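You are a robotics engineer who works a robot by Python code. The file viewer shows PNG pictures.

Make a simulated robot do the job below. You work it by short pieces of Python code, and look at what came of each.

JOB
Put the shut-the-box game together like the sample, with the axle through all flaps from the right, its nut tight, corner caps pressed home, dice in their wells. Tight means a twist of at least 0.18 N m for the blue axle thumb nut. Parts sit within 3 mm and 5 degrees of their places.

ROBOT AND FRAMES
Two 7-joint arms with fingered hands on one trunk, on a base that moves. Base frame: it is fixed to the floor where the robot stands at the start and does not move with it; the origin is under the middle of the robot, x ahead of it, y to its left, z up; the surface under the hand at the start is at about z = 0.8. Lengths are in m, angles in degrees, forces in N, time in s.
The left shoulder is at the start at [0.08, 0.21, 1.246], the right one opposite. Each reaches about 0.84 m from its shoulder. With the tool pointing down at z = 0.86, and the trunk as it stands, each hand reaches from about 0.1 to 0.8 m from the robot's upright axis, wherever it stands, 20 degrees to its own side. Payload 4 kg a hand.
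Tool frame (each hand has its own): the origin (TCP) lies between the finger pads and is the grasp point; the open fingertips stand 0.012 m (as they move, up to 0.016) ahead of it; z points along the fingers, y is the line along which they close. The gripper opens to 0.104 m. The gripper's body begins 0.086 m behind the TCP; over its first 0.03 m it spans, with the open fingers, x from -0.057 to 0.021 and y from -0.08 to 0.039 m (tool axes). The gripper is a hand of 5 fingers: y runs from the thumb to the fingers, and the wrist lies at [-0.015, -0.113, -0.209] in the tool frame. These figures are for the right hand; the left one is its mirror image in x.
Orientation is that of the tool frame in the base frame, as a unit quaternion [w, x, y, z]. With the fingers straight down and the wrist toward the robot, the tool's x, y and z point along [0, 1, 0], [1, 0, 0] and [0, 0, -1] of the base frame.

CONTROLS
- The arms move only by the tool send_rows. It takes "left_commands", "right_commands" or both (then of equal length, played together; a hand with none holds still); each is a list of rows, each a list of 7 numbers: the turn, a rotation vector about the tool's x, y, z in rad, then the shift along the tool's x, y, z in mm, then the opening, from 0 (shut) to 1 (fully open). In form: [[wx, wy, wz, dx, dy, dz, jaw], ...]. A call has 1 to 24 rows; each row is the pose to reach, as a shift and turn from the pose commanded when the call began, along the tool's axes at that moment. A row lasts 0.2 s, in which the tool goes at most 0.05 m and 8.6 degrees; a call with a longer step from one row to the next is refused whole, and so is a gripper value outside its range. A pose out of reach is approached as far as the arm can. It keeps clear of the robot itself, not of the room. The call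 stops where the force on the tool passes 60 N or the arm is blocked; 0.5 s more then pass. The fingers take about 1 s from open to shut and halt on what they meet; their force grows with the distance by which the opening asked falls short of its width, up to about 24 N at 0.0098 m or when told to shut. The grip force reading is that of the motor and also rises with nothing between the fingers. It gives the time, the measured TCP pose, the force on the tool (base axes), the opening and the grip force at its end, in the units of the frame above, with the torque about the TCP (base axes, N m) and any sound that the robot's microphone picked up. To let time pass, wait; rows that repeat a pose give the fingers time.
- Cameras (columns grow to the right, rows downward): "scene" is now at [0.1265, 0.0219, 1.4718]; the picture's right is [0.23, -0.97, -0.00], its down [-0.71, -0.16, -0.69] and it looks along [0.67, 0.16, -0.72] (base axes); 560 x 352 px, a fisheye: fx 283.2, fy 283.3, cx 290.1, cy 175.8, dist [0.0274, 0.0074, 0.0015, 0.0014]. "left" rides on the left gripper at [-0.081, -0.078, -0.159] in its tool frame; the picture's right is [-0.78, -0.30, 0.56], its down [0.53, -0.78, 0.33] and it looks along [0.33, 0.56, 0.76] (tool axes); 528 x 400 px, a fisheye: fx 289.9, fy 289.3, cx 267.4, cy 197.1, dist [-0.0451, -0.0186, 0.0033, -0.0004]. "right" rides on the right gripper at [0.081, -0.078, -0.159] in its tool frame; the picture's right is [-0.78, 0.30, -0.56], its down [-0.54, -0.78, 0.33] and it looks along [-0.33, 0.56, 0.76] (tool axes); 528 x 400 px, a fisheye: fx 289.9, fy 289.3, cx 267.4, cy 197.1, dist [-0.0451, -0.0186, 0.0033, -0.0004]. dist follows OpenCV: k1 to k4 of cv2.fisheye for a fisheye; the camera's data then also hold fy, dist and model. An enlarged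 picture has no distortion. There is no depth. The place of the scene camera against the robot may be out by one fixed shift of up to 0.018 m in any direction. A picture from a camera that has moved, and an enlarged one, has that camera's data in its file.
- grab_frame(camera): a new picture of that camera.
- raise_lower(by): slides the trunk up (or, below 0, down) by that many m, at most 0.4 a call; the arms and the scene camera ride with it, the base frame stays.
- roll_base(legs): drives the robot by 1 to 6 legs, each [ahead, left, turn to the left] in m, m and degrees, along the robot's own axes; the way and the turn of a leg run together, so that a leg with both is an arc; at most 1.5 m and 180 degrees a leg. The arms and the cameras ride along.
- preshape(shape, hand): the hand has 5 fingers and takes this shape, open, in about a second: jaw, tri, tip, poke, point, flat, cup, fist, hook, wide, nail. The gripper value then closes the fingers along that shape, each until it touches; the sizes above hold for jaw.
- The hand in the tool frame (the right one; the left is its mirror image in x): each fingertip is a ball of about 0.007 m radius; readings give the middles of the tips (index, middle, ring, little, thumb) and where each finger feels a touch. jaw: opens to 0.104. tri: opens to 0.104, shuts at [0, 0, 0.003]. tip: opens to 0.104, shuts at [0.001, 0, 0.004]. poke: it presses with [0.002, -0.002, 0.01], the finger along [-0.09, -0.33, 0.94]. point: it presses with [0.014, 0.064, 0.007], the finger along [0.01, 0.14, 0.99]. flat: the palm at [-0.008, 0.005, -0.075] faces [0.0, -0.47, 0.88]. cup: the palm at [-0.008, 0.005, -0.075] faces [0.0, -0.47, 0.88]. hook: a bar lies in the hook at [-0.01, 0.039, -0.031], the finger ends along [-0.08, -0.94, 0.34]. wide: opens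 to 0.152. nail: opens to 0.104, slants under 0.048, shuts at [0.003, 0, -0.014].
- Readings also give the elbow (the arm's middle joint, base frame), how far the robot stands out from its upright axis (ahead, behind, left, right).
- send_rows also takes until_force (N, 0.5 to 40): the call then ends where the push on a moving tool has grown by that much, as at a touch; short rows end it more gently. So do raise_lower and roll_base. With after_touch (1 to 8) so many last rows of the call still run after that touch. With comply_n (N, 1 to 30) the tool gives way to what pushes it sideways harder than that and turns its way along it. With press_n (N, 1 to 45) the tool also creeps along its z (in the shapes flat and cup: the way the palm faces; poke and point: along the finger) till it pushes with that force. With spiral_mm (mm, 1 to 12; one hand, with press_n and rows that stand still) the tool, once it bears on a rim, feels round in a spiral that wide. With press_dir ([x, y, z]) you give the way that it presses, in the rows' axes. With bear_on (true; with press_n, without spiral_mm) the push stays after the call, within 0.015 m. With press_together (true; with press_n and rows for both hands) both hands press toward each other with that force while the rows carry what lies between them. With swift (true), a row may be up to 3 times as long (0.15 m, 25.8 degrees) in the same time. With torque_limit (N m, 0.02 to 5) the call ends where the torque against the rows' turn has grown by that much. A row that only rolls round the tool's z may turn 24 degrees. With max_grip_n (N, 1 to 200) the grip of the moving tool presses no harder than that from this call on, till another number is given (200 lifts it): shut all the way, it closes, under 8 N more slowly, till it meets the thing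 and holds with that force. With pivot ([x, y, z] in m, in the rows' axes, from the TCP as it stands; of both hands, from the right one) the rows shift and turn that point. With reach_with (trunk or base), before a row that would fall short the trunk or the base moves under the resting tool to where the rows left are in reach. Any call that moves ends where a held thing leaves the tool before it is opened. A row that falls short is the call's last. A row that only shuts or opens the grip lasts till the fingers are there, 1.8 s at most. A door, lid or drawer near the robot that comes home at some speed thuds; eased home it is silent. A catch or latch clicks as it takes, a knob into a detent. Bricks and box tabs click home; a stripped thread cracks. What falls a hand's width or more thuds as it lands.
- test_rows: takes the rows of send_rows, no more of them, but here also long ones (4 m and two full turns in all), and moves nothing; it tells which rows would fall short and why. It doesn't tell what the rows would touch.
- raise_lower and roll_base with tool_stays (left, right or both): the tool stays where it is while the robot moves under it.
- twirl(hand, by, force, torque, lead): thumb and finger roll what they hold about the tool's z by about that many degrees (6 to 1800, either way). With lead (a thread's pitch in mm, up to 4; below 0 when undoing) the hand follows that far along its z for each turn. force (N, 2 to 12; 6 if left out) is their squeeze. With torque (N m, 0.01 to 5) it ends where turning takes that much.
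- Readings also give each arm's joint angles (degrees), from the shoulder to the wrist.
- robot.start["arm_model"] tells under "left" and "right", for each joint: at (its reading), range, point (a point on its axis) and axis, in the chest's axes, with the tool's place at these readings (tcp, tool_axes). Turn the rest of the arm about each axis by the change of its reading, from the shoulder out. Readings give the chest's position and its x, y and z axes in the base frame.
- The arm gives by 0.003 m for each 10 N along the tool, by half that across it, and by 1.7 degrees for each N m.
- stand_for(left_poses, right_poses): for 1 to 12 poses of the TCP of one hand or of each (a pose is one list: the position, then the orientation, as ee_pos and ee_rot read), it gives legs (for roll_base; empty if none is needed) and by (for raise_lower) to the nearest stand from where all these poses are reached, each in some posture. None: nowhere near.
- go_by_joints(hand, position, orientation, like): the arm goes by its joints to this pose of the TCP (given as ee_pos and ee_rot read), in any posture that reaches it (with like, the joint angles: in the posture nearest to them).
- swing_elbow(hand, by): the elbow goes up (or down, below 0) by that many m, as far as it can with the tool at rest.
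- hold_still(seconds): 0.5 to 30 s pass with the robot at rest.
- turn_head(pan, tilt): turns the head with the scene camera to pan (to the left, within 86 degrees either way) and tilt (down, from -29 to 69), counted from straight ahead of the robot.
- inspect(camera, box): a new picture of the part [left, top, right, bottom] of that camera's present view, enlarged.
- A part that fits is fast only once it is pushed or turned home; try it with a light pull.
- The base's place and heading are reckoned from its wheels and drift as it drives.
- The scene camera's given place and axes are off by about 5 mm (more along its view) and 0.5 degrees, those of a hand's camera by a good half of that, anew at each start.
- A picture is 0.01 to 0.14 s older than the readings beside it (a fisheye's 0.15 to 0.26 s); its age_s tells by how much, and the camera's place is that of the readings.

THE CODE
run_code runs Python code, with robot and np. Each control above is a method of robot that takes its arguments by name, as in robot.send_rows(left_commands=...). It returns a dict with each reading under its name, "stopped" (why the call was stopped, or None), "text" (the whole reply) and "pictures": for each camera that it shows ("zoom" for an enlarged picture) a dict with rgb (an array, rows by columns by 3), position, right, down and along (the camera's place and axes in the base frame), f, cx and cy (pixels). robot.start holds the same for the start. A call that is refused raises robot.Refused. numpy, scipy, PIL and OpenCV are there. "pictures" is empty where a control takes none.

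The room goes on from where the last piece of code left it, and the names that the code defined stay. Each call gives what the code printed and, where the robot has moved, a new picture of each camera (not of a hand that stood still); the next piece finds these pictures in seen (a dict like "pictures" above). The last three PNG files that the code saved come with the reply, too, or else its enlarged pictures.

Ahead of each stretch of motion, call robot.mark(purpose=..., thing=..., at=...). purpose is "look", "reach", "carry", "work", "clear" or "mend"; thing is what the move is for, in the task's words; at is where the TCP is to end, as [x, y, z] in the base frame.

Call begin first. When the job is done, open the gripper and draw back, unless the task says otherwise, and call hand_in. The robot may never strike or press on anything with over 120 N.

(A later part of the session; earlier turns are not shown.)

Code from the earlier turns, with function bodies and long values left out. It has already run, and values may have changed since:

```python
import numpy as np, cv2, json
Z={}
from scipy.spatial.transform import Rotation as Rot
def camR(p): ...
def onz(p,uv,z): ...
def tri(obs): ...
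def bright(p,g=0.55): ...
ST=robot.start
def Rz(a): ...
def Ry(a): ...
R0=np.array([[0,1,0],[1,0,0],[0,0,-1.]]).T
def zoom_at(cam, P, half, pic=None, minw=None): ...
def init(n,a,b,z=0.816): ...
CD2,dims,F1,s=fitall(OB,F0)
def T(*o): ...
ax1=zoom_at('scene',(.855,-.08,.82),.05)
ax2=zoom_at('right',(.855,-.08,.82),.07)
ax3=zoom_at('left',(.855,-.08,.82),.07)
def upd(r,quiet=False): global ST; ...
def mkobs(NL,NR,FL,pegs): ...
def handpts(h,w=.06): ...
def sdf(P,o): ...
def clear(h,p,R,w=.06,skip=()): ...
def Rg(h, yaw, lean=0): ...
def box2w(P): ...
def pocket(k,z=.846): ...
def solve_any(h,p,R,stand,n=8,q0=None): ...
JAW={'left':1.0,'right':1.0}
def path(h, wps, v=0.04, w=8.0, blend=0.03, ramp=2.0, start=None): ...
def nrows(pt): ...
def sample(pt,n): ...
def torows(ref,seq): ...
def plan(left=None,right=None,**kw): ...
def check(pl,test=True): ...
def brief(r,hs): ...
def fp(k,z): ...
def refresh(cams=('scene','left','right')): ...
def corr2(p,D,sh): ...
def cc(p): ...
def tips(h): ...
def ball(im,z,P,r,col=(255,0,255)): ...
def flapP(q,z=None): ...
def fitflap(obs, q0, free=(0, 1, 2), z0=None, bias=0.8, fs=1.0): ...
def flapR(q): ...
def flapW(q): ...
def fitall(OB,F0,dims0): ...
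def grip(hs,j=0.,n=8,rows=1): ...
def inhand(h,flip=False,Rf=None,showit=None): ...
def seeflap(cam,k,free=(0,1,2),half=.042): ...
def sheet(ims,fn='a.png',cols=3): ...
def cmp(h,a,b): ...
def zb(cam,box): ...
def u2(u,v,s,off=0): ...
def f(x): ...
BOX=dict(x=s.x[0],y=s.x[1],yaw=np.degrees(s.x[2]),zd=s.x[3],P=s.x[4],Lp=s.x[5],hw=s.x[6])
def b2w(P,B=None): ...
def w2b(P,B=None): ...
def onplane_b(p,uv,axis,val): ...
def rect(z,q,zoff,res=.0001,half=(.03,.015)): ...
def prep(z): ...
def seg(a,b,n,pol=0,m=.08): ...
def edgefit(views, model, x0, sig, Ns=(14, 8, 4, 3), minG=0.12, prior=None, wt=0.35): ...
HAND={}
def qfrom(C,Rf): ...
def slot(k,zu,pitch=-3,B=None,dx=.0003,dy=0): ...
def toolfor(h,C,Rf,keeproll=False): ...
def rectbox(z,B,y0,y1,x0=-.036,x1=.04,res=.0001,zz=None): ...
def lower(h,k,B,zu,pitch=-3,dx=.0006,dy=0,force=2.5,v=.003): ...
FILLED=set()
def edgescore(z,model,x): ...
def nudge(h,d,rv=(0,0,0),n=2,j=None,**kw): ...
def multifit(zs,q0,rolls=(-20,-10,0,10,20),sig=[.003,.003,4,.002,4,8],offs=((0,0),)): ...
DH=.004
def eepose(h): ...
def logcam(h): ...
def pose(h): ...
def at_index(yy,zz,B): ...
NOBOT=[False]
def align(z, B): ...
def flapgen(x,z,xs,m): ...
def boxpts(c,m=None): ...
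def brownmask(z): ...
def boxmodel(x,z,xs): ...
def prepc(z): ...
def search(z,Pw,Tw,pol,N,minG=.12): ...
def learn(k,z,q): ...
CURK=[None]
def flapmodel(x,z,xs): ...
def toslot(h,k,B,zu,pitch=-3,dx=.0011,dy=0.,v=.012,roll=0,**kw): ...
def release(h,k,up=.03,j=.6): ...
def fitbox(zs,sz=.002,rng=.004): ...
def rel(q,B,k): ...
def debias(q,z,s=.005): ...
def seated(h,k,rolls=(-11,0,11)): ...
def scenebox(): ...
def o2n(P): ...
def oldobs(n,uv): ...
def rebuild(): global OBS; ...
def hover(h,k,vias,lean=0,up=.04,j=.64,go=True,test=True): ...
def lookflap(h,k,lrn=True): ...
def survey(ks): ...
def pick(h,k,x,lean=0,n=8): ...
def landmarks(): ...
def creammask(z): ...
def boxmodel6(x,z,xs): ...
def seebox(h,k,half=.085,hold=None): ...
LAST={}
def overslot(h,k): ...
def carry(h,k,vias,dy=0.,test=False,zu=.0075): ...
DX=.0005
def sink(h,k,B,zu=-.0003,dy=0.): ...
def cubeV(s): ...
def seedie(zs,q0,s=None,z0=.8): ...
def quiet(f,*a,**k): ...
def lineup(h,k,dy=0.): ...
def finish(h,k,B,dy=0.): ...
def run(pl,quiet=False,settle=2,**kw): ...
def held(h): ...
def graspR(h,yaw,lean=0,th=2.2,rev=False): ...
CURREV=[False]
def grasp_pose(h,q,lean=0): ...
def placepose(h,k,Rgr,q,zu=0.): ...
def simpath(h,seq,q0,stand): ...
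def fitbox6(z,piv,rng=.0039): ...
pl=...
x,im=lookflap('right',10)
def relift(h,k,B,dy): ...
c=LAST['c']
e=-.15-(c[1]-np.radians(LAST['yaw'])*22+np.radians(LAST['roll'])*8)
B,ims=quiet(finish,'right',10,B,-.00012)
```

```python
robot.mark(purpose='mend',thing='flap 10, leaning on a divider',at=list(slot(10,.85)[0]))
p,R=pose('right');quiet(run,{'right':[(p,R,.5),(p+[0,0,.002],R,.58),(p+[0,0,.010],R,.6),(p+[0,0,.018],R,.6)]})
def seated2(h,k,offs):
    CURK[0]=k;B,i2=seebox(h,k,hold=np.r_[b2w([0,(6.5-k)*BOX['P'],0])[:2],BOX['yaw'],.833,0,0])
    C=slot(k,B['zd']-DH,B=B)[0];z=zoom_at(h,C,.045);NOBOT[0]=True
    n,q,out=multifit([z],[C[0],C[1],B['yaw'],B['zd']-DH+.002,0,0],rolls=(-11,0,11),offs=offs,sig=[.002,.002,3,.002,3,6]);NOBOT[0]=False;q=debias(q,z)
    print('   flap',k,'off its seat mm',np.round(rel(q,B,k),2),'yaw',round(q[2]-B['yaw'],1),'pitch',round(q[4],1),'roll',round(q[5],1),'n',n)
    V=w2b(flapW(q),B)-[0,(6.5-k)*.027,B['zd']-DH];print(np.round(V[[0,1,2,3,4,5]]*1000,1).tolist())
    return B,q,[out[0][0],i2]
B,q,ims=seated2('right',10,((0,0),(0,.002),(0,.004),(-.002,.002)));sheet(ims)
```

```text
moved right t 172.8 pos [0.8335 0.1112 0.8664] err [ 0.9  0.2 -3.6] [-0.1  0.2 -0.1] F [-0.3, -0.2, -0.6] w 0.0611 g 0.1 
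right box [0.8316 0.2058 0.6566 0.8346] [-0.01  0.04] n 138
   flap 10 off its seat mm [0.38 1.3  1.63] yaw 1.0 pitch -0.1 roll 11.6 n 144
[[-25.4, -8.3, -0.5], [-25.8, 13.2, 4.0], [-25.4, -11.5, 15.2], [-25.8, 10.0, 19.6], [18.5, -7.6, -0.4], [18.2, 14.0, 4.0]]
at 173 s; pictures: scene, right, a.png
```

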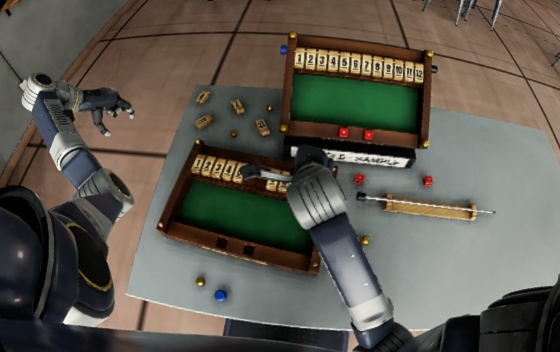

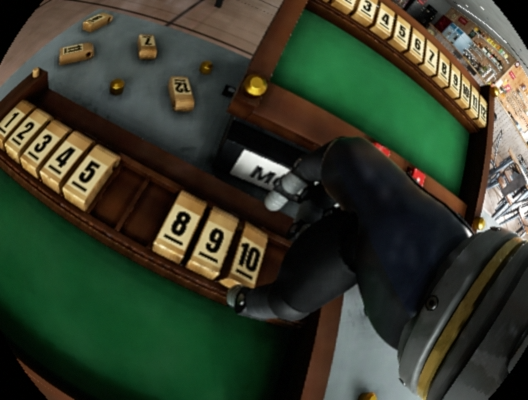

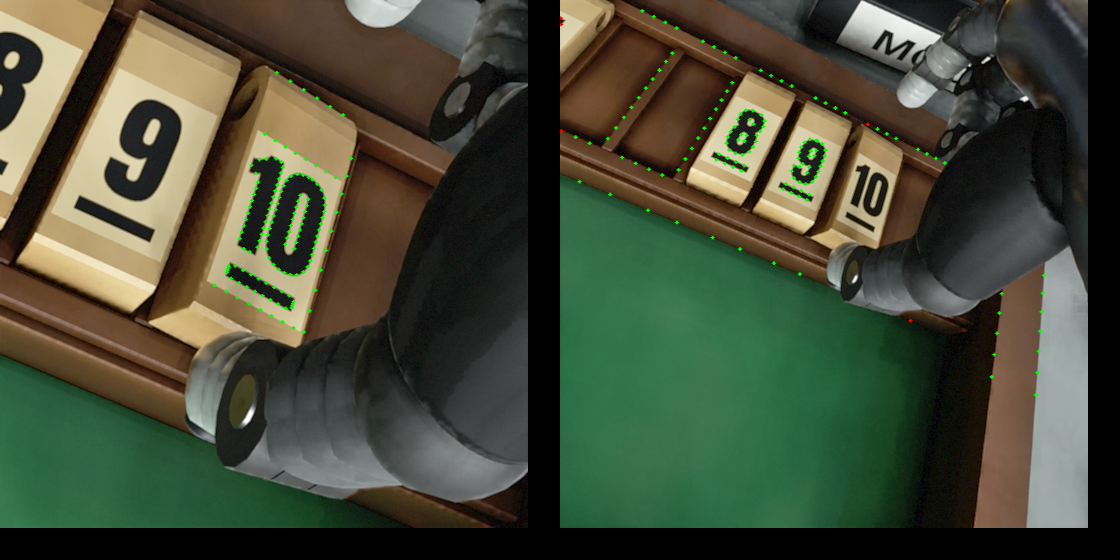

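```python
def tipsreal(h):
    p,R=pose(h);return (np.array(ST[h+'_fingertips'])[[0,4]]+[0,0,.0012])@R.T+p
y10=(6.5-10)*.027;Rp=Rz(B['yaw']+.8)@Ry(-1.9)@R0@Ry(5)
def at_mid(B,xx,yy,zz,Rp): return b2w([xx,yy,B['zd']-DH+zz],B)-Rp@[0,0,.0042]
quiet(run,plan(right=[(at_mid(B,-.003,y10+.006,.034,Rp),Rp,.4),(at_mid(B,-.003,y10+.019,.033,Rp),None,.2),(at_mid(B,-.003,y10+.019,.0275,Rp),None,.2)],v=.012,blend=.004))
B,im=seebox('right',10,hold=q);T_=(w2b(tipsreal('right'),B)-[0,y10,B['zd']-DH])*1000;print(T_)
p,R=pose('right');m=T_.mean(0);ex,ey=Rz(B['yaw'])[:,0],Rz(B['yaw'])[:,1]
seq=[(p+ey*(yy-m[1])*.001+np.array([0,0,zz-m[2]])*.001,R,.2) for yy,zz in[(17.5,25.4),(16,24.6),(14.7,24.2),(13.4,23.8),(12.3,23.6)]]
r=quiet(run,{'right':seq},until_force=5,settle=1)
p,R=pose('right');quiet(run,plan(right=[(p+ey*.001+[0,0,.008],None,.3),(p-ey*.010+[0,0,.018],None,.6)],v=.012,blend=.004))
B,q,ims=seated2('right',10,((0,0),(0,.002)));sheet(ims)
```

```text
moved right t 174.7 pos [0.8285 0.1299 0.8633] err [-0.8  0.   1. ] [-0.  -0.1 -0.2] F [-0.3, 0.0, 0.1] w 0.0213 g 0.0 
right box [0.8311 0.2059 0.722  0.8342] [-0.05  0.02] n 142
[[ 13.2564  20.1543  29.8399]
 [-20.9686  19.4878  27.2111]]
  moved right t 176.0 pos [0.8284 0.1232 0.8592] err [-0.1  0.8  0.8] [ 0.2 -0.   0. ] F [-0.4, 1.6, 1.6] w 0.0187 g 0.0 
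  moved right t 177.3 pos [0.8293 0.1122 0.8774] err [ 0.7 -1.   0.3] [-0.2  0.1  0. ] F [-0.3, 0.8, -0.4] w 0.06 g 0.1 
right box [0.8306 0.2061 0.758  0.8366] [-0.08  0.03] n 135
   flap 10 off its seat mm [ 0.25 -0.5   0.28] yaw -0.0 pitch 0.1 roll -0.4 n 144
[[-25.8, -11.6, 0.4], [-25.8, 10.4, 0.2], [-25.7, -11.4, 16.4], [-25.7, 10.6, 16.2], [18.2, -11.6, 0.3], [18.2, 10.4, 0.2]]
at 177 s; pictures: scene, right, a.png
```

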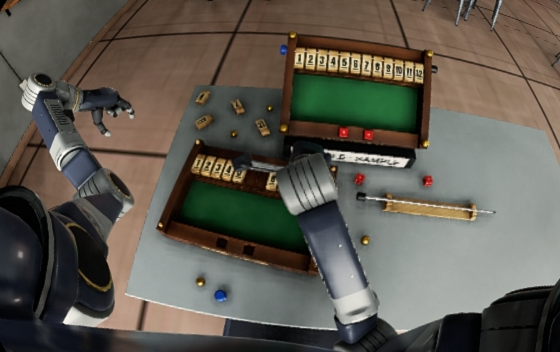

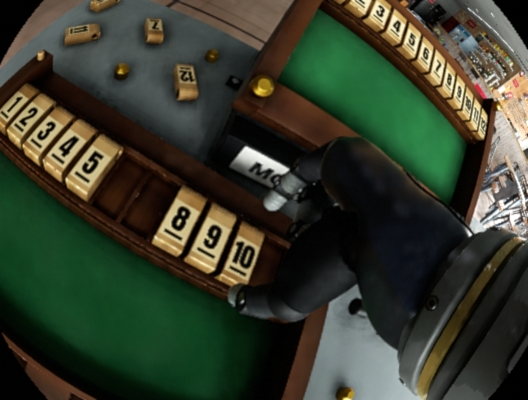

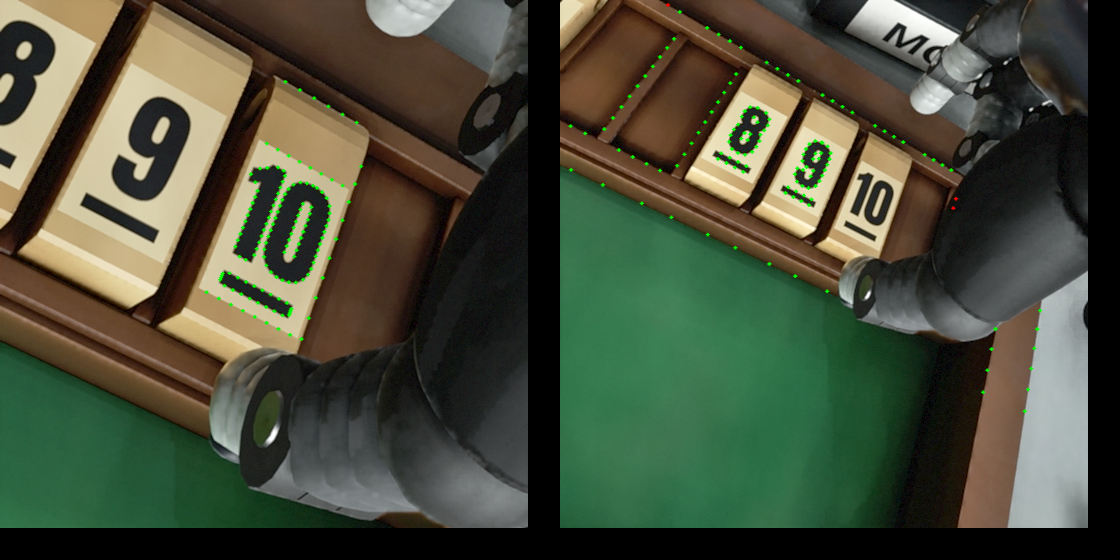

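```python
FILLED.add(10);refresh()
a1=zoom_at('scene',(.85,-.07,.825),.04);a2=zoom_at('scene',(.885,-.39,.825),.04)
sheet([bright(a1,.8),bright(a2,.8),bright(Z['aT'],.8)])
```

```text
at 177 s; pictures: a.png
```

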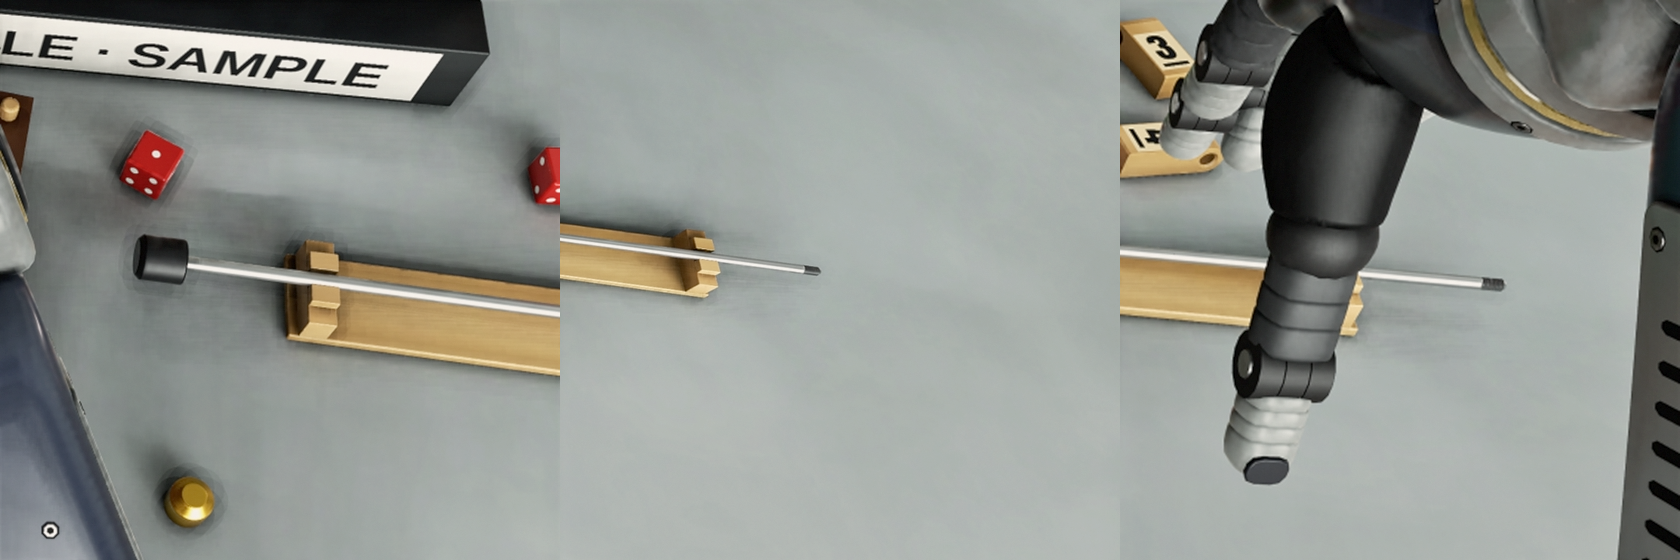

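```python
def oldz(z,uv):
    z=dict(cc(z));z['position']=o2n(z['position']);z['right'],z['down'],z['along']=(Rz(-.48)@camR(z)).T;return z,uv
J=tri([(cc(a1),(188,262)),oldz(ax1,(190,277)),oldz(ax2,(211,233)),oldz(ax3,(178,282))]);Tp=tri([(cc(a2),(261,272)),oldz(Z['aT'],(385,285))]);print(J,Tp)
for zz in(.823,.825):
    j_=onz(cc(a1),(188,262),zz);t_=onz(cc(a2),(261,272),zz);print(j_,t_,np.linalg.norm(j_-t_),'head end',onz(cc(a1),(137,258),zz),'thread',onz(cc(a2),(245,270),zz),'dia',np.linalg.norm(onz(cc(a1),(165,236),zz)-onz(cc(a1),(163,283),zz))*.9)
print('posts',onz(cc(a1),(322,294),.826),onz(cc(a1),(322,262),.826),onz(cc(a2),(148,266),.826),onz(cc(a2),(142,243),.826))
AXJ=onz(cc(a1),(188,262),.8235);AXT=onz(cc(a2),(261,272),.8235);u_=(AXT-AXJ)/np.linalg.norm(AXT-AXJ);axyaw=np.degrees(np.arctan2(u_[1],u_[0]))+90;print('yaw',axyaw)
G=AXT-u_*.215;print(G)
for sgn in(1,-1):
  for pit in(0,12,20):
    Re=Rz(axyaw+180)@Ry(pit)@R0
    seq=[(np.array([.80,-.05,.92]),Rg('right',sgn*10),.4),(np.array([.79,-.25,.92]),Rg('right',sgn*60),.4),(np.array([.80,-.25,.91]),Rg('right',sgn*120),.4),(G+[-.02,0,.07],Re,.4),(G+[0,0,.003],Re,.4)]
    t=robot.test_rows(right_commands=torows(pose('right'),seq))['text'].split('\n')[0];print(sgn,pit,clear('right',G,Re,.03),t[:260])
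```

```text
(array([ 0.8463, -0.0538,  0.8228]), [0.9, 0.9, 1.1, 0.8]) (array([ 0.8832, -0.4236,  0.8234]), [0.3, 0.3])
[ 0.8471 -0.054   0.823 ] [ 0.8836 -0.4243  0.823 ] 0.37204280100577847 head end [ 0.8436 -0.0324  0.823 ] thread [ 0.8825 -0.4142  0.823 ] dia 0.020507721695853107
[ 0.846  -0.0537  0.825 ] [ 0.8824 -0.4226  0.825 ] 0.37077219069882794 head end [ 0.8426 -0.0321  0.825 ] thread [ 0.8813 -0.4126  0.825 ] dia 0.020437683188217894
posts [ 0.8444 -0.1105  0.826 ] [ 0.8596 -0.1096  0.826 ] [ 0.8681 -0.3499  0.826 ] [ 0.8843 -0.3481  0.826 ]
yaw 5.627918418215231
[ 0.8622 -0.2099  0.8235]
1 0 [(32, 'thumb', 'table'), (32, 'wrist', 'scap')] every row is in reach
1 12 [(27, 'index', 'table'), (60, 'wrist', 'scap')] every row is in reach
1 20 [(23, 'index', 'table'), (77, 'wrist', 'scap')] every row is in reach
-1 0 [(32, 'thumb', 'table'), (32, 'wrist', 'scap')] every row is in reach
-1 12 [(27, 'index', 'table'), (60, 'wrist', 'scap')] every row is in reach
-1 20 [(23, 'index', 'table'), (77, 'wrist', 'scap')] every row is in reach
at 177 s; pictures: scene
```

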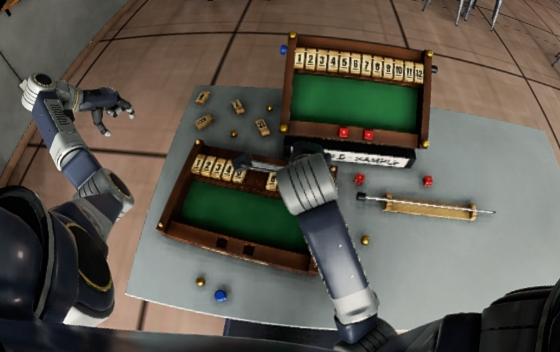

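```python
def together(plL,plR,lagL=0,lagR=0):
    sl=[(*pose('left'),JAW['left'])]*lagL+plL['left'];sr=[(*pose('right'),JAW['right'])]*lagR+plR['right'];n=max(len(sl),len(sr))
    return {'left':sl+[sl[-1]]*(n-len(sl)),'right':sr+[sr[-1]]*(n-len(sr))}
pL,RL=grasp_pose('left',F1[6],8)
robot.mark(purpose='reach',thing='flap 6',at=list(pL))
plR=plan(right=[(pose('right')[0]+[-.005,-.02,.03],None,None),([.80,-.25,.91],Rg('right',90),.4)],v=.04,blend=.04)
plL=plan(left=[([.97,.55,.90],Rg('left',-15,5),.64),(pL+[0,0,.065],RL,None),(pL+[0,0,.04],RL,None)],v=.025,blend=.04)
check(plR,False);check(plL,False);pl=together(plL,plR)
print(robot.test_rows(left_commands=torows(pose('left'),pl['left']),right_commands=torows(pose('right'),pl['right']))['text'][:100])
quiet(run,pl);x,im=lookflap('left',6);ims=survey([9,10]);sheet([im])
```

```text
right rows 14 clearance ((43, 'tip', 'peg'), 3)
left rows 13 clearance ((63, 'index', 'table'), 12)
every row is in reach
left fingertips at the last pose, as now bent (base frame): [[1.11, 0.457, 0.8
  moved left t 182.4 pos [1.0702 0.4589 0.8546] err [-2.8 -2.   0.1] [-0.1  0.2  0.1] F [0.4, 0.1, -0.6] w 0.0674 g 0.1 
  moved right t 182.4 pos [ 0.8013 -0.2502  0.9096] err [ 1.3 -0.2 -0.4] [ 0.1 -0.3 -0. ] F [-1.4, -0.6, -0.4] w 0.0425 g 0.1 
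left flap 6 [ 1.0716  0.4605 -2.4004  0.8     0.      0.    ] res 0.28 moved [-0.8  0. ] 0.3
glyph 55
  flap 6 [ 1.0715  0.4606 -2.2804  0.7998 -0.0356  0.0503] n 125
seat 9 [ 1.22 -0.08  0.3 ] 0.13 n 111 | free [ 0.6 -0.3  1.6] [-0.1 -0.7] 111
seat 10 [ 0.25 -0.59  0.3 ] 0.16 n 144 | free [ 0.2 -0.7  0.6] [-0.4 -0.4] 144
at 182 s; pictures: scene, right, left, a.png
```

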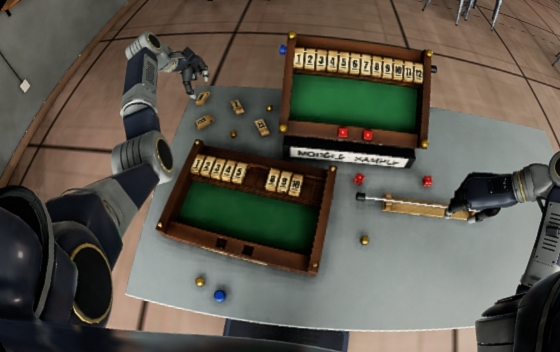

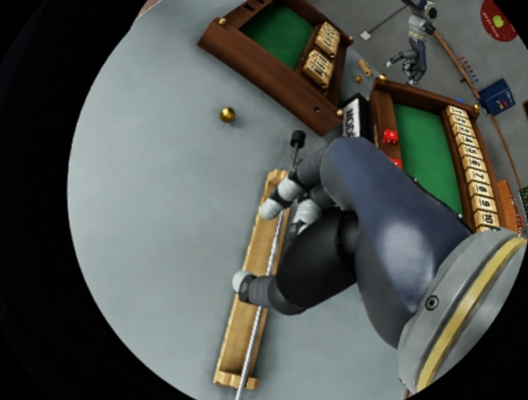

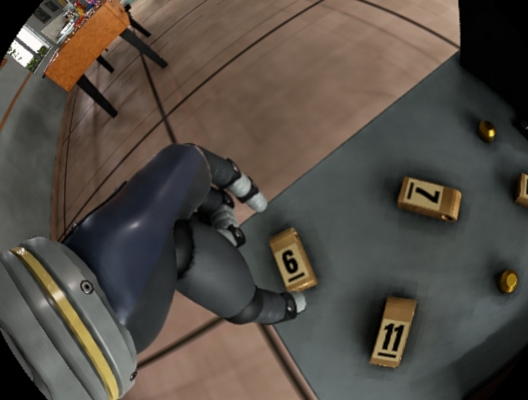

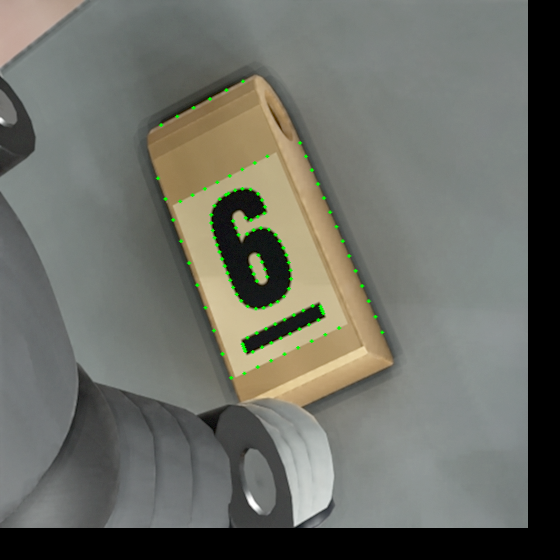

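```python
for k in(7,11):q,im=seeflap('left',k);F1[k]=list(q[:3])
def grasp_pose(h,q,lean=0):
    R=graspR(h,q[2],lean,rev=CURREV[0]);mid=np.r_[q[:2],q[3] if len(q)>3 else .8]+[0,0,.0106]+Rz(q[2])@[.0005,0,0]
    return mid-R@[0,0,.0035],R
def pick(h,k,x,lean=0,n=8,dlat=0.):
    def gp(x):
        p,R=grasp_pose(h,x,lean);return p+Rz(x[2])@[0,dlat,0],R
    p,R=gp(x);run(plan(**{h:[(p+[0,0,.012],R,.62),(p,R,.6)]},v=.018,blend=.006,ramp=1.5))
    for it in range(3):
        CURK[0]=k;z=zoom_at(h,np.r_[x[:2],.812],.045);nn,x,out=multifit([z],np.r_[x[:3],.8012,0,0],rolls=(0,),sig=[.003,.003,3,.002,.1,.1],offs=((0,0),(.002,0),(-.002,0),(0,.002),(0,-.002)));x=debias(x,z)
        p,R=gp(x);p0,R_=pose(h);e=(p0-p)@Rz(x[2])*1000;print('  hand off the grasp mm',np.round(e,1),'n',nn)
        if (abs(e[0])<2.2 and abs(e[1])<1.8 and -1.3<e[2]<.6) or it==2:break
        run(plan(**{h:[(p,R,None)]},v=.01,ramp=1))
    r=grip([h],n=n);refresh([h]);p,R=pose(h);HAND[h]=(R.T@(np.r_[x[:2],x[3]+.008]-p),R.T@Rz(x[2]));q,im=held(h);print('held: touch',r.get(h+'_touch'),r.get(h+'_mean force'));return im
def flatoff(): return LAST['c'][1]-np.radians(LAST['yaw'])*22+np.radians(LAST['roll'])*8
def lineup(h,k,dy=0.):
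    B,ims=overslot(h,k)
    for it in range(4):
        c=LAST['c'];e=dy*1000-flatoff()
        if it and abs(e)<.36 and abs(c[0]-DX*1000)<1.2 and c[2]<5.2 and abs(LAST['roll'])<2:break
        toslot(h,k,B,.0048 if it==0 else max(.0030,min(.0038,c[2]/1000-.0008)),pitch=-5,dx=DX,dy=dy-(e*.00015 if it else 0),v=.005);B,ims=overslot(h,k)
    return B,ims
def finish(h,k,B,dy=0.):
    for it in range(3):
        c=LAST['c'];p0,R=pose(h);j=JAW[h];d=Rz(B['yaw'])@[.5*(DX-c[0]/1000),.5*(dy-flatoff()/1000),(.0001 if it==0 else -.0006)-c[2]/1000]
        seq=[(np.r_[p0[:2]+d[:2],p0[2]+d[2]*t],R,j) for t in((.15,.45,.8,1) if d[2]<-.003 else(.5,1))]
        r=run({h:seq});B,ims=overslot(h,k);c=LAST['c'];fe=c[2]-26*np.sin(np.radians(-LAST['pitch']))
        if abs(LAST['roll'])>2.5:break
        if fe<-2.2 or(fe<-1.5 and abs(flatoff()-dy*1000)<.6):
            B,q,ims=release(h,k)
            if abs(q[5])<4 and abs(q[4])<2:FILLED.add(k)
            return B,ims
        if r.get(h+'_mean force',r[h+'_ft_force'])[2]>1.6:break
    print('STOPPED: not released');return B,ims
im=quiet(pick,'left',6,x,8)
quiet(carry,'left',6,[([.92,.36,.90],Rg('left',0,8),None)],dy=0.,zu=.010)
B,ims=quiet(lineup,'left',6,.0001);sheet(ims+im);print(ST['left_elbow'])
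```

```text
left flap 7 [   1.0541    0.3381 -138.4174    0.8       0.        0.    ] res 0.39 moved [-0.4  0.6] -0.5
left flap 11 [  0.9802   0.4133 -39.5991   0.8      0.       0.    ] res 0.53 moved [-0.9 -0.1] 0.1
  moved left t 183.7 pos [1.0726 0.4621 0.8142] err [0.4 1.  0.3] [ 0.  -0.1 -0.4] F [-0.1, 0.2, -0.2] w 0.0631 g 0.0 
  hand off the grasp mm [-0.7 -0.2  0.1] n 125
left held [ 1.0724  0.4612 -2.5399  0.8001  0.8999  0.21  ] in tool [-0.2 -0.1  6.6] n 123
held: touch [[0.0, 0.0249, 0.005], None, None, None, [-0.0002, -0.0267, 0.0027]] [0.24, 0.06, 0.42]
left rows 13 clearance ((32, 'thumb', 'table'), 0)
  moved left t 189.0 pos [0.8326 0.2185 0.8575] err [ 2.1 -0.9 -2.1] [0.3 0.4 0.1] F [0.2, 0.2, -0.5] w 0.0456 g 8.1 
left held [ 0.833   0.2175  0.9991  0.8429 -3.9019 -0.0026] in tool [ 0.  -0.   6.6] n 125
   flap vs pocket mm [ 1.3  -2.23  9.31] yaw 0.25 pitch -3.9 roll -0.0
  moved left t 190.1 pos [0.8305 0.2202 0.8541] err [-1.1 -0.6  1.1] [-0.3 -0.2  0.2] F [0.4, -0.6, -0.1] w 0.0452 g 8.5 
left held [ 0.8307  0.2194  0.6581  0.8395 -5.4399  0.2928] in tool [ 0.2 -0.4  6.6] n 111
   flap vs pocket mm [0.49 1.41 5.29] yaw -0.14 pitch -5.4 roll 0.3
  moved left t 191.0 pos [0.8304 0.2181 0.8527] err [-0.3 -1.   0.2] [ 0.3  0.1 -0.2] F [-0.1, -0.2, 0.2] w 0.0452 g 7.6 
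left held [ 0.8304  0.2173  0.5887  0.8381 -4.8972  0.2639] in tool [ 0.1 -0.4  6.7] n 111
   flap vs pocket mm [-0.17 -0.21  4.09] yaw -0.19 pitch -4.9 roll 0.3
[0.4357, 0.2622, 0.9106]
at 191 s; pictures: scene, left, a.png
```

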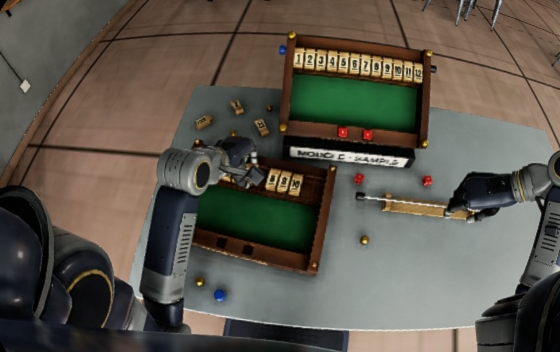

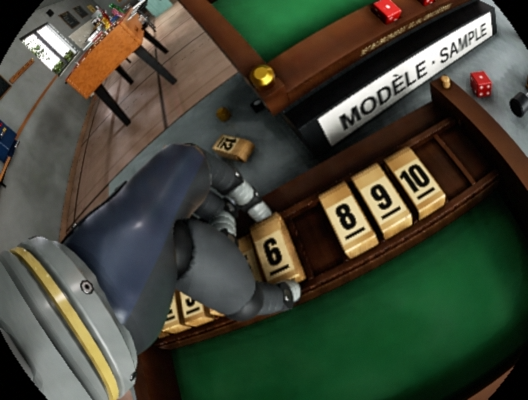

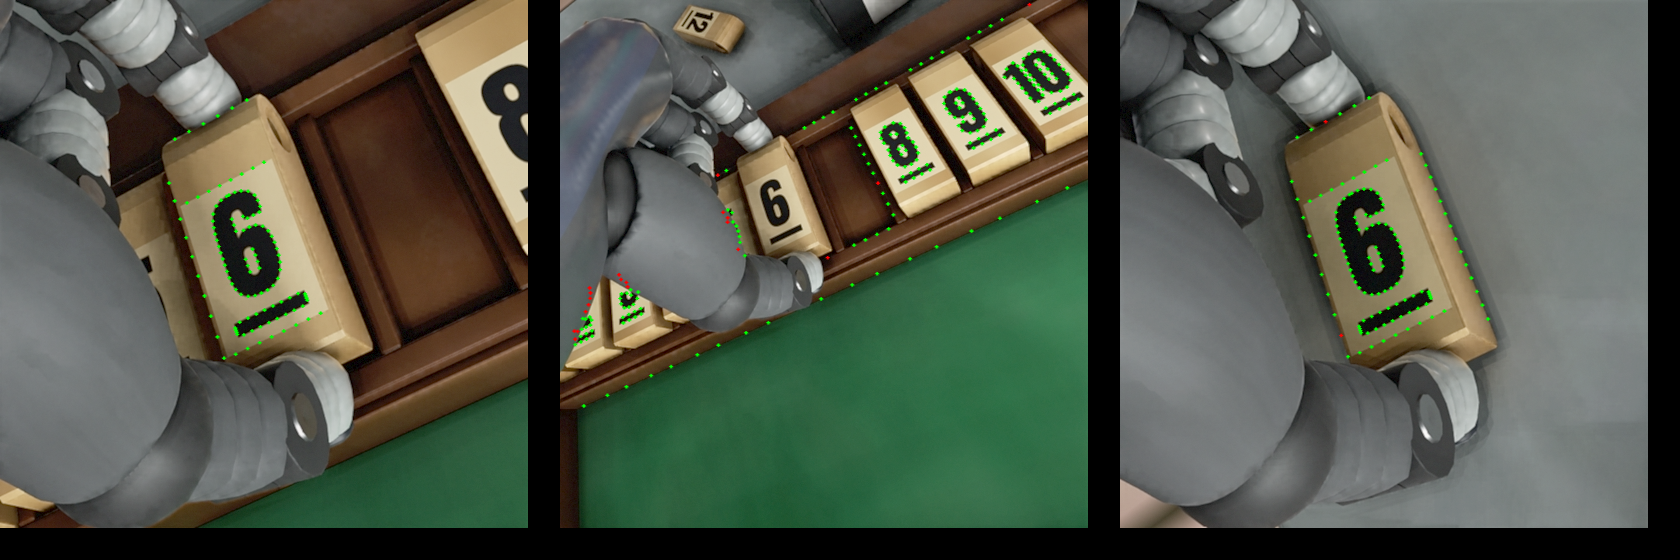

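```python
B,ims=quiet(finish,'left',6,B,.0001);sheet(ims);print(FILLED)
```

```text
moved left t 192.4 pos [0.8328 0.2183 0.8488] err [2.1 0.1 0.1] [-0.1 -0.1 -0. ] F [-0.3, 0.0, 0.4] w 0.0452 g 8.2 
left held [ 0.8329  0.2175  0.5776  0.8341 -5.0641  0.2064] in tool [ 0.1 -0.4  6.7] n 111
   flap vs pocket mm [ 1.43 -0.28 -0.05] yaw -0.18 pitch -5.1 roll 0.2
  moved left t 194.4 pos [0.8305 0.219  0.8779] err [-2.3  0.7 -0.9] [-0.   0.1  0.1] F [0.2, -0.3, -0.2] w 0.0635 g 0.1 
   flap 6 off its seat mm [ 0.57  0.61 -0.04] yaw 0.0 pitch -0.0 roll 0.0 n 110
{1, 2, 3, 4, 5, 6, 8, 9, 10}
at 194 s; pictures: scene, left, a.png
```

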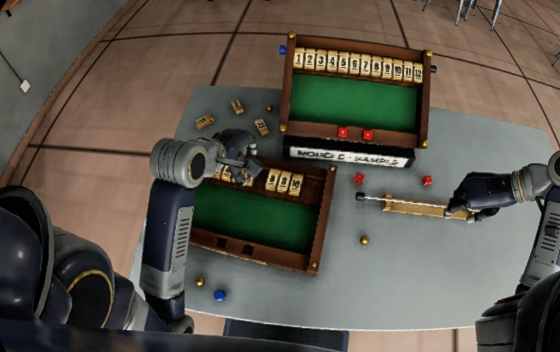

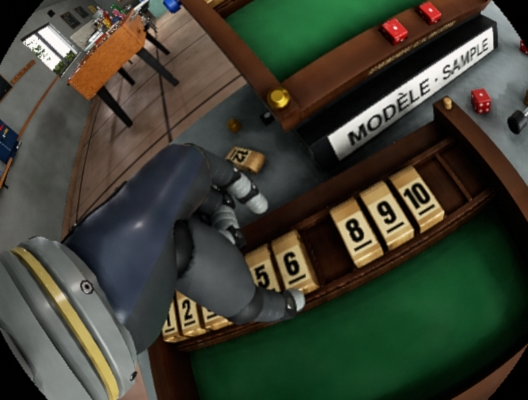

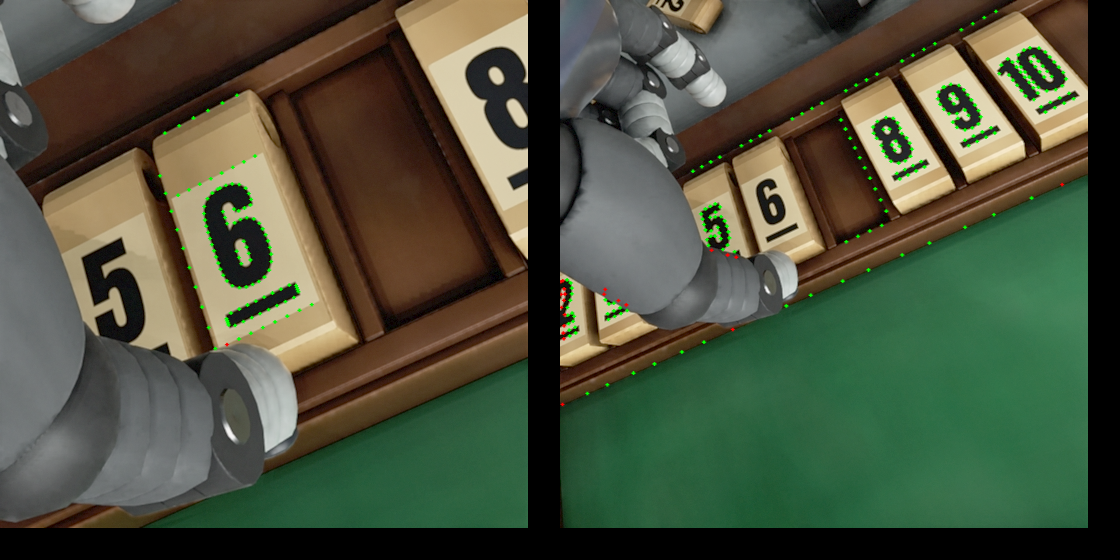

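```python
def revpath(k,ln,sgn,mid):
    CURREV[0]=True;p,R=grasp_pose('left',F1[k],ln);p2,R2=placepose('left',k,R,F1[k]);CURREV[0]=False
    y0=F1[k][2]+180;y1=180.7*sgn+(0 if sgn>0 else 1.4)
    seq=[(pose('left')[0]+[0,.03,.035],pose('left')[1],.6),(np.array([.93,.34,.90]),Rg('left',y0*.7,ln),.6),(p+[0,0,.05],R,.6),(p,R,.6),(p+[0,0,.05],R,.6),(np.array([.90,.33,.91]),Rg('left',y0,ln),.6)]
    for t in(.2,.4,.6,.8):seq.append((np.array(mid),Rg('left',y0+(y1-y0)*t,ln),.6))
    seq+=[(p2+[0,0,.06],R2,.6),(p2,R2,.6)]
    return seq
for k,ln in((7,12),(12,10)):
    for sgn in(-1,1):
        for mid in([.78,.25,.92],[.74,.2,.91]):
            seq=revpath(k,ln,sgn,mid);t=robot.test_rows(left_commands=torows(pose('left'),seq))['text'].split('\n')[0];print(k,sgn,mid,t[:330])
```

```text
7 -1 [0.78, 0.25, 0.92] every row is in reach
7 -1 [0.74, 0.2, 0.91] left hand would fall short: row 11, 12 (row 11: joint 1, 2 at its end (1 is at the shoulder); short by 0.014 m and 42.0 degrees; another posture of the arm reaches the last pose; with reach_with the robot looks for a place from which the rows are in reach)
7 1 [0.78, 0.25, 0.92] every row is in reach
7 1 [0.74, 0.2, 0.91] left hand would fall short: row 7, 8 (row 7: joint 1, 6 at its end (1 is at the shoulder); short by 0.012 m and 1.0 degrees; another posture of the arm reaches the last pose; with reach_with the robot looks for a place from which the rows are in reach)
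12 -1 [0.78, 0.25, 0.92] left hand would fall short: row 11, 12 (row 11: joint 6, 7 at its end (1 is at the shoulder); short by 0.011 m and 15.0 degrees; another posture of the arm reaches the last pose; with reach_with the robot looks for a place from which the rows are in reach)
12 -1 [0.74, 0.2, 0.91] left hand would fall short: row 11, 12 (row 11: joint 2, 6 at its end (1 is at the shoulder); short by 0.028 m and 50.0 degrees; another posture of the arm reaches the last pose; with reach_with the robot looks for a place from which the rows are in reach)
12 1 [0.78, 0.25, 0.92] left hand would fall short: row 11, 12 (row 11: joint 6, 7 at its end (1 is at the shoulder); short by 0.041 m and 6.0 degrees; another posture of the arm reaches the last pose; with reach_with the robot looks for a place from which the rows are in reach)
12 1 [0.74, 0.2, 0.91] left hand would fall short: row 7, 8, 11, 12 (row 7: joint 1, 6 at its end (1 is at the shoulder); short by 0.007 m and 1.0 degrees; another posture of the arm reaches the last pose; with reach_with the robot looks for a place from which the rows are in reach)
at 194 s; pictures: scene
```

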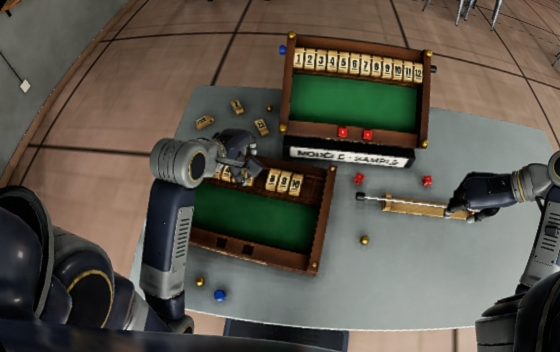

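```python
def wiggle(seq):
    p,R,j=seq[-1];return seq+[(p+d,Rot.from_rotvec(np.radians(rv)).as_matrix()@R,j) for d,rv in[([.004,0,-.003],[0,-4,4]),([.004,0,-.003],[5,-4,-4]),([0,-.004,0],[-5,-4,0]),([0,0,.03],[0,0,0])]]
for k,ln in((7,12),(12,10),(12,6)):
    for sgn in(-1,1):
        for mid in([.78,.25,.92],[.80,.33,.92],[.83,.24,.92],[.78,.38,.90]):
            seq=wiggle(revpath(k,ln,sgn,mid));t=robot.test_rows(left_commands=torows(pose('left'),seq))['text'].split('\n')[0];print(k,ln,sgn,mid,t[:140].replace('left hand would fall short: ','').replace('(1 is at the shoulder)',''))
```

```text
7 12 -1 [0.78, 0.25, 0.92] row 14, 15 (row 14: joint 1, 2 at its end ; short by 0.002 m and 37.0 degrees; another pos
7 12 -1 [0.8, 0.33, 0.92] row 14, 15 (row 14: joint 1, 2 at its end ; short by 0.002 m and 37.0 degrees; another pos
7 12 -1 [0.83, 0.24, 0.92] row 14, 15 (row 14: joint 1, 2 at its end ; short by 0.002 m and 37.0 degrees; another pos
7 12 -1 [0.78, 0.38, 0.9] row 14, 15 (row 14: joint 1, 2 at its end ; short by 0.002 m and 37.0 degrees; another pos
7 12 1 [0.78, 0.25, 0.92] row 14, 15 (row 14: joint 1, 2 at its end ; short by 0.002 m and 37.0 degrees; another pos
7 12 1 [0.8, 0.33, 0.92] row 14, 15 (row 14: joint 1, 2 at its end ; short by 0.002 m and 37.0 degrees; another pos
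7 12 1 [0.83, 0.24, 0.92] row 14, 15 (row 14: joint 1, 2 at its end ; short by 0.002 m and 37.0 degrees; another pos
7 12 1 [0.78, 0.38, 0.9] row 14, 15 (row 14: joint 1, 2 at its end ; short by 0.002 m and 37.0 degrees; another pos
12 10 -1 [0.78, 0.25, 0.92] row 11, 12, 13, 14, 15, 16 (row 11: joint 6, 7 at its end ; short by 0.011 m and 15.0 degr
12 10 -1 [0.8, 0.33, 0.92] row 11, 12, 13, 14, 15, 16 (row 11: joint 6, 7 at its end ; short by 0.014 m and 15.0 degr
12 10 -1 [0.83, 0.24, 0.92] row 11, 12, 13, 14, 15, 16 (row 11: joint 6, 7 at its end ; short by 0.01 m and 16.0 degre
12 10 -1 [0.78, 0.38, 0.9] row 11, 12, 13, 14, 15, 16 (row 11: joint 6, 7 at its end ; short by 0.015 m and 14.0 degr
12 10 1 [0.78, 0.25, 0.92] row 11, 12, 13, 14, 15, 16 (row 11: joint 6, 7 at its end ; short by 0.041 m and 6.0 degre
12 10 1 [0.8, 0.33, 0.92] row 11, 12, 13, 14, 15, 16 (row 11: joint 6, 7 at its end ; short by 0.048 m and 5.0 degre
12 10 1 [0.83, 0.24, 0.92] row 11, 12, 13, 14, 15, 16 (row 11: joint 6, 7 at its end ; short by 0.044 m and 7.0 degre
12 10 1 [0.78, 0.38, 0.9] row 11, 12, 13, 14, 15, 16 (row 11: joint 6, 7 at its end ; short by 0.048 m and 4.0 degre
12 6 -1 [0.78, 0.25, 0.92] row 14, 15 (row 14: joint 7 at its end ; short by 0.001 m and 19.0 degrees; another postur
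12 6 -1 [0.8, 0.33, 0.92] row 14, 15 (row 14: joint 7 at its end ; short by 0.001 m and 19.0 degrees; another postur
12 6 -1 [0.83, 0.24, 0.92] row 14, 15 (row 14: joint 7 at its end ; short by 0.001 m and 19.0 degrees; another postur
12 6 -1 [0.78, 0.38, 0.9] row 14, 15 (row 14: joint 7 at its end ; short by 0.002 m and 19.0 degrees; another postur
12 6 1 [0.78, 0.25, 0.92] row 14, 15 (row 14: joint 7 at its end ; short by 0.001 m and 19.0 degrees; another postur
12 6 1 [0.8, 0.33, 0.92] row 14, 15 (row 14: joint 7 at its end ; short by 0.001 m and 19.0 degrees; another postur
12 6 1 [0.83, 0.24, 0.92] row 14, 15 (row 14: joint 7 at its end ; short by 0.001 m and 19.0 degrees; another postur
12 6 1 [0.78, 0.38, 0.9] row 14, 15 (row 14: joint 7 at its end ; short by 0.001 m and 19.0 degrees; another postur
at 194 s; pictures: scene
```

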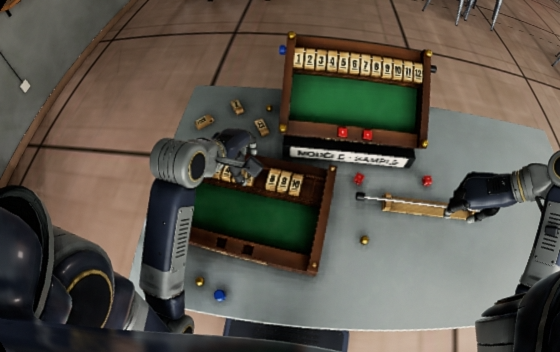

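```python
def torows(ref,seq):
    p0,Rr=ref;out=[];last=np.zeros(3)
    for p,R,j in seq:
        v=Rot.from_matrix(Rr.T@R).as_rotvec();a=np.linalg.norm(v)
        if a>1e-6:
            v2=v*(1-2*np.pi/a)
            if np.linalg.norm(v2-last)<np.linalg.norm(v-last):v=v2
        last=v;out.append([*map(float,v),*map(float,Rr.T@(p-p0)*1000),j])
    return out
for k,ln in((7,12),(12,10),(12,6)):
    for sgn in(-1,1):
        for mid in([.78,.25,.92],[.80,.33,.92],[.83,.24,.92]):
            seq=wiggle(revpath(k,ln,sgn,mid));t=robot.test_rows(left_commands=torows(pose('left'),seq))['text'].split('\n')[0];print(k,ln,sgn,mid,t[:140].replace('left hand would fall short: ','').replace('(1 is at the shoulder)',''))
```

```text
7 12 -1 [0.78, 0.25, 0.92] every row is in reach
7 12 -1 [0.8, 0.33, 0.92] every row is in reach
7 12 -1 [0.83, 0.24, 0.92] every row is in reach
7 12 1 [0.78, 0.25, 0.92] every row is in reach
7 12 1 [0.8, 0.33, 0.92] every row is in reach
7 12 1 [0.83, 0.24, 0.92] every row is in reach
12 10 -1 [0.78, 0.25, 0.92] every row is in reach
12 10 -1 [0.8, 0.33, 0.92] every row is in reach
12 10 -1 [0.83, 0.24, 0.92] every row is in reach
12 10 1 [0.78, 0.25, 0.92] row 11, 12, 13, 14, 15, 16 (row 11: joint 6, 7 at its end ; short by 0.041 m and 6.0 degre
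12 10 1 [0.8, 0.33, 0.92] row 11, 12, 13, 14, 15, 16 (row 11: joint 6, 7 at its end ; short by 0.048 m and 5.0 degre
12 10 1 [0.83, 0.24, 0.92] row 11, 12, 13, 14, 15, 16 (row 11: joint 6, 7 at its end ; short by 0.044 m and 7.0 degre
12 6 -1 [0.78, 0.25, 0.92] every row is in reach
12 6 -1 [0.8, 0.33, 0.92] every row is in reach
12 6 -1 [0.83, 0.24, 0.92] every row is in reach
12 6 1 [0.78, 0.25, 0.92] row 11, 12, 13, 14, 15, 16 (row 11: joint 6, 7 at its end ; short by 0.031 m and 4.0 degre
12 6 1 [0.8, 0.33, 0.92] row 11, 12, 13, 14, 15, 16 (row 11: joint 6, 7 at its end ; short by 0.036 m and 4.0 degre
12 6 1 [0.83, 0.24, 0.92] row 11, 12, 13, 14, 15, 16 (row 11: joint 6, 7 at its end ; short by 0.033 m and 5.0 degre
at 194 s; pictures: scene
```

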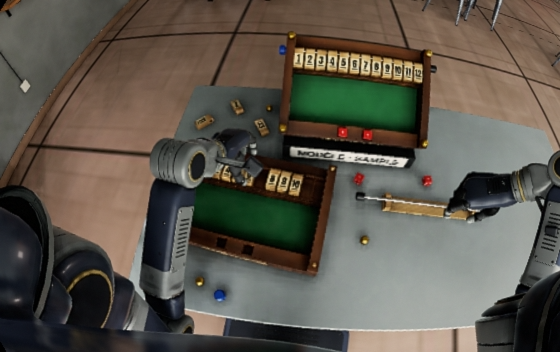

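```python
CURREV[0]=True
pl=hover('left',7,[(pose('left')[0]+[0,.02,.03],None,None),([.92,.345,.905],Rg('left',28,14),.64)],lean=14,go=False)
p,R=grasp_pose('left',F1[7],14);print(clear('left',p,R,.066))
quiet(run,pl);x,im=lookflap('left',7);survey([6]);q,i2=seeflap('left',12);F1[12]=list(q[:3]);sheet([im,i2]);print(ST['left_elbow'])
```

```text
left rows 10 clearance ((52, 'cam', 'sample'), 9)
   every row is in reach
left fingertips at the last pose, as now bent (base frame): [[1.083, 0.363, 0.854], [1.035, 0.349, 0.899], [1.021, 0.36, 0.902], [1.011, 0.369, 0.905], [1.025, 0.312, 0.849]]
[(19, 'thumb', 'table'), (30, 'cam', 'sample')]
  moved left t 196.9 pos [1.0549 0.3388 0.855 ] err [1.9 0.5 1. ] [-0.  -0.3 -0.4] F [-1.8, -0.2, 0.9] w 0.0672 g 0.1 
left flap 7 [   1.0543    0.3385 -138.664     0.8       0.        0.    ] res 0.4 moved [0.2 0.4] -0.2
glyph 41
  flap 7 [   1.0543    0.3385 -138.5169    0.8007    0.0193   -0.0535] n 105
seat 6 [0.53 0.49 0.3 ] 0.12 n 111 | free [0.3 0.1 0.9] [-0.2 -1.5] 111
left flap 12 [   0.9943    0.2434 -141.0831    0.8       0.        0.    ] res 0.75 moved [-0.5  1. ] -0.8
[0.6329, 0.2669, 0.9417]
at 197 s; pictures: scene, left, a.png
```

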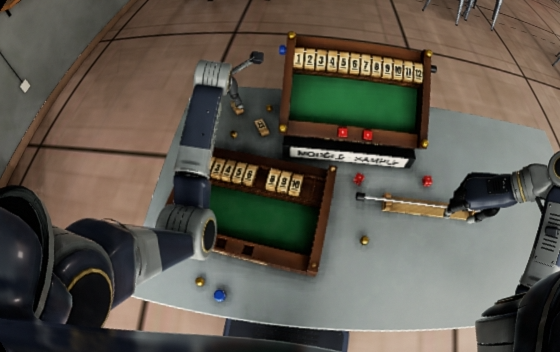

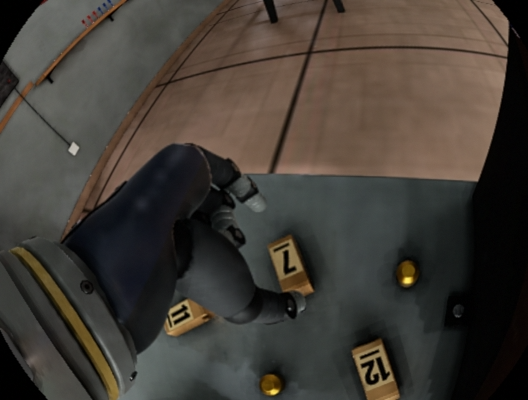

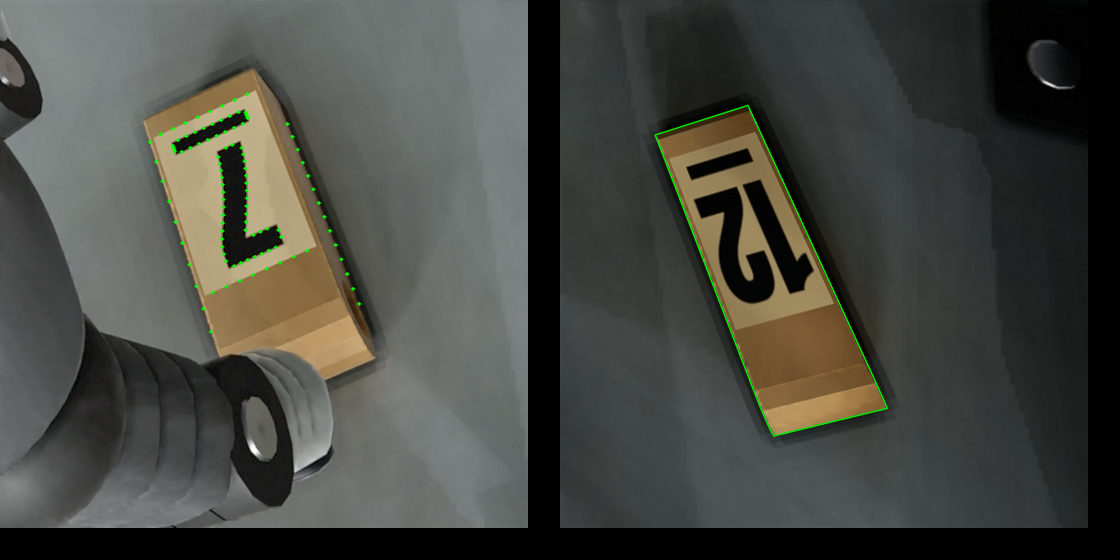

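```python
im=quiet(pick,'left',7,x,14)
def revcarry(k,ln,dy=0.,zu=.010,go=True):
    h='left';C,Rf=slot(k,.835+zu,-5,dx=.0002,dy=dy);p,R=toolfor(h,C,Rf);robot.mark(purpose='carry',thing='flap %d'%k,at=list(p-[0,0,.01]))
    p0=pose(h)[0];wp=[(p0+[0,0,.05],None,None),([.92,.335,.905],Rg(h,12,ln),None),([.83,.32,.92],Rg(h,-60,ln),None),([.80,max(.2,p[1]+.08),.92],Rg(h,-130,ln),None),(p+[-.005,0,.05],R,None),(p,R,None)]
    pl=plan(left=wp,v=.035,blend=.035,ramp=2.5);check(pl,True);return pl
pl=revcarry(7,14);sheet(im)
```

```text
moved left t 198.3 pos [1.0524 0.3377 0.8158] err [-0.8 -0.9  1.2] [-0.  -0.1  0.1] F [-0.6, 0.3, 0.2] w 0.0627 g 0.0 
  hand off the grasp mm [0.2 0.5 1.4] n 105
  moved left t 199.0 pos [1.0522 0.338  0.8154] err [ 0.1 -0.2  1. ] [-0.1 -0.1  0.3] F [-0.2, -0.7, 2.4] w 0.0632 g 0.1 
  hand off the grasp mm [0.3 0.3 1.2] n 105
  moved left t 199.8 pos [1.0533 0.338  0.8155] err [ 1.  -0.5  1.3] [-0.2  0.  -0.3] F [0.2, -0.5, 3.1] w 0.0632 g 0.0 
  hand off the grasp mm [0.1 0.1 0.8] n 105
left held [   1.0498    0.3349 -140.2184    0.8008    0.1128   -0.3658] in tool [ 1.5 -4.8  6.2] n 105
held: touch [[0.0004, 0.0212, 0.0044], None, None, None, [0.0022, -0.0338, 0.0064]] [-0.55, -0.69, 4.17]
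left rows 33 clearance ((30, 'thumb', 'table'), 0)
   every row is in reach
left fingertips at the last pose, as now bent (base frame): [[0.8, 0.192, 0.851], [0.829, 0.171, 0.901], [0.833, 0.154, 0.905], [0.834, 0.142, 0.908], [0.863, 0.195, 0.854]]
at 201 s; pictures: scene, left, a.png
```

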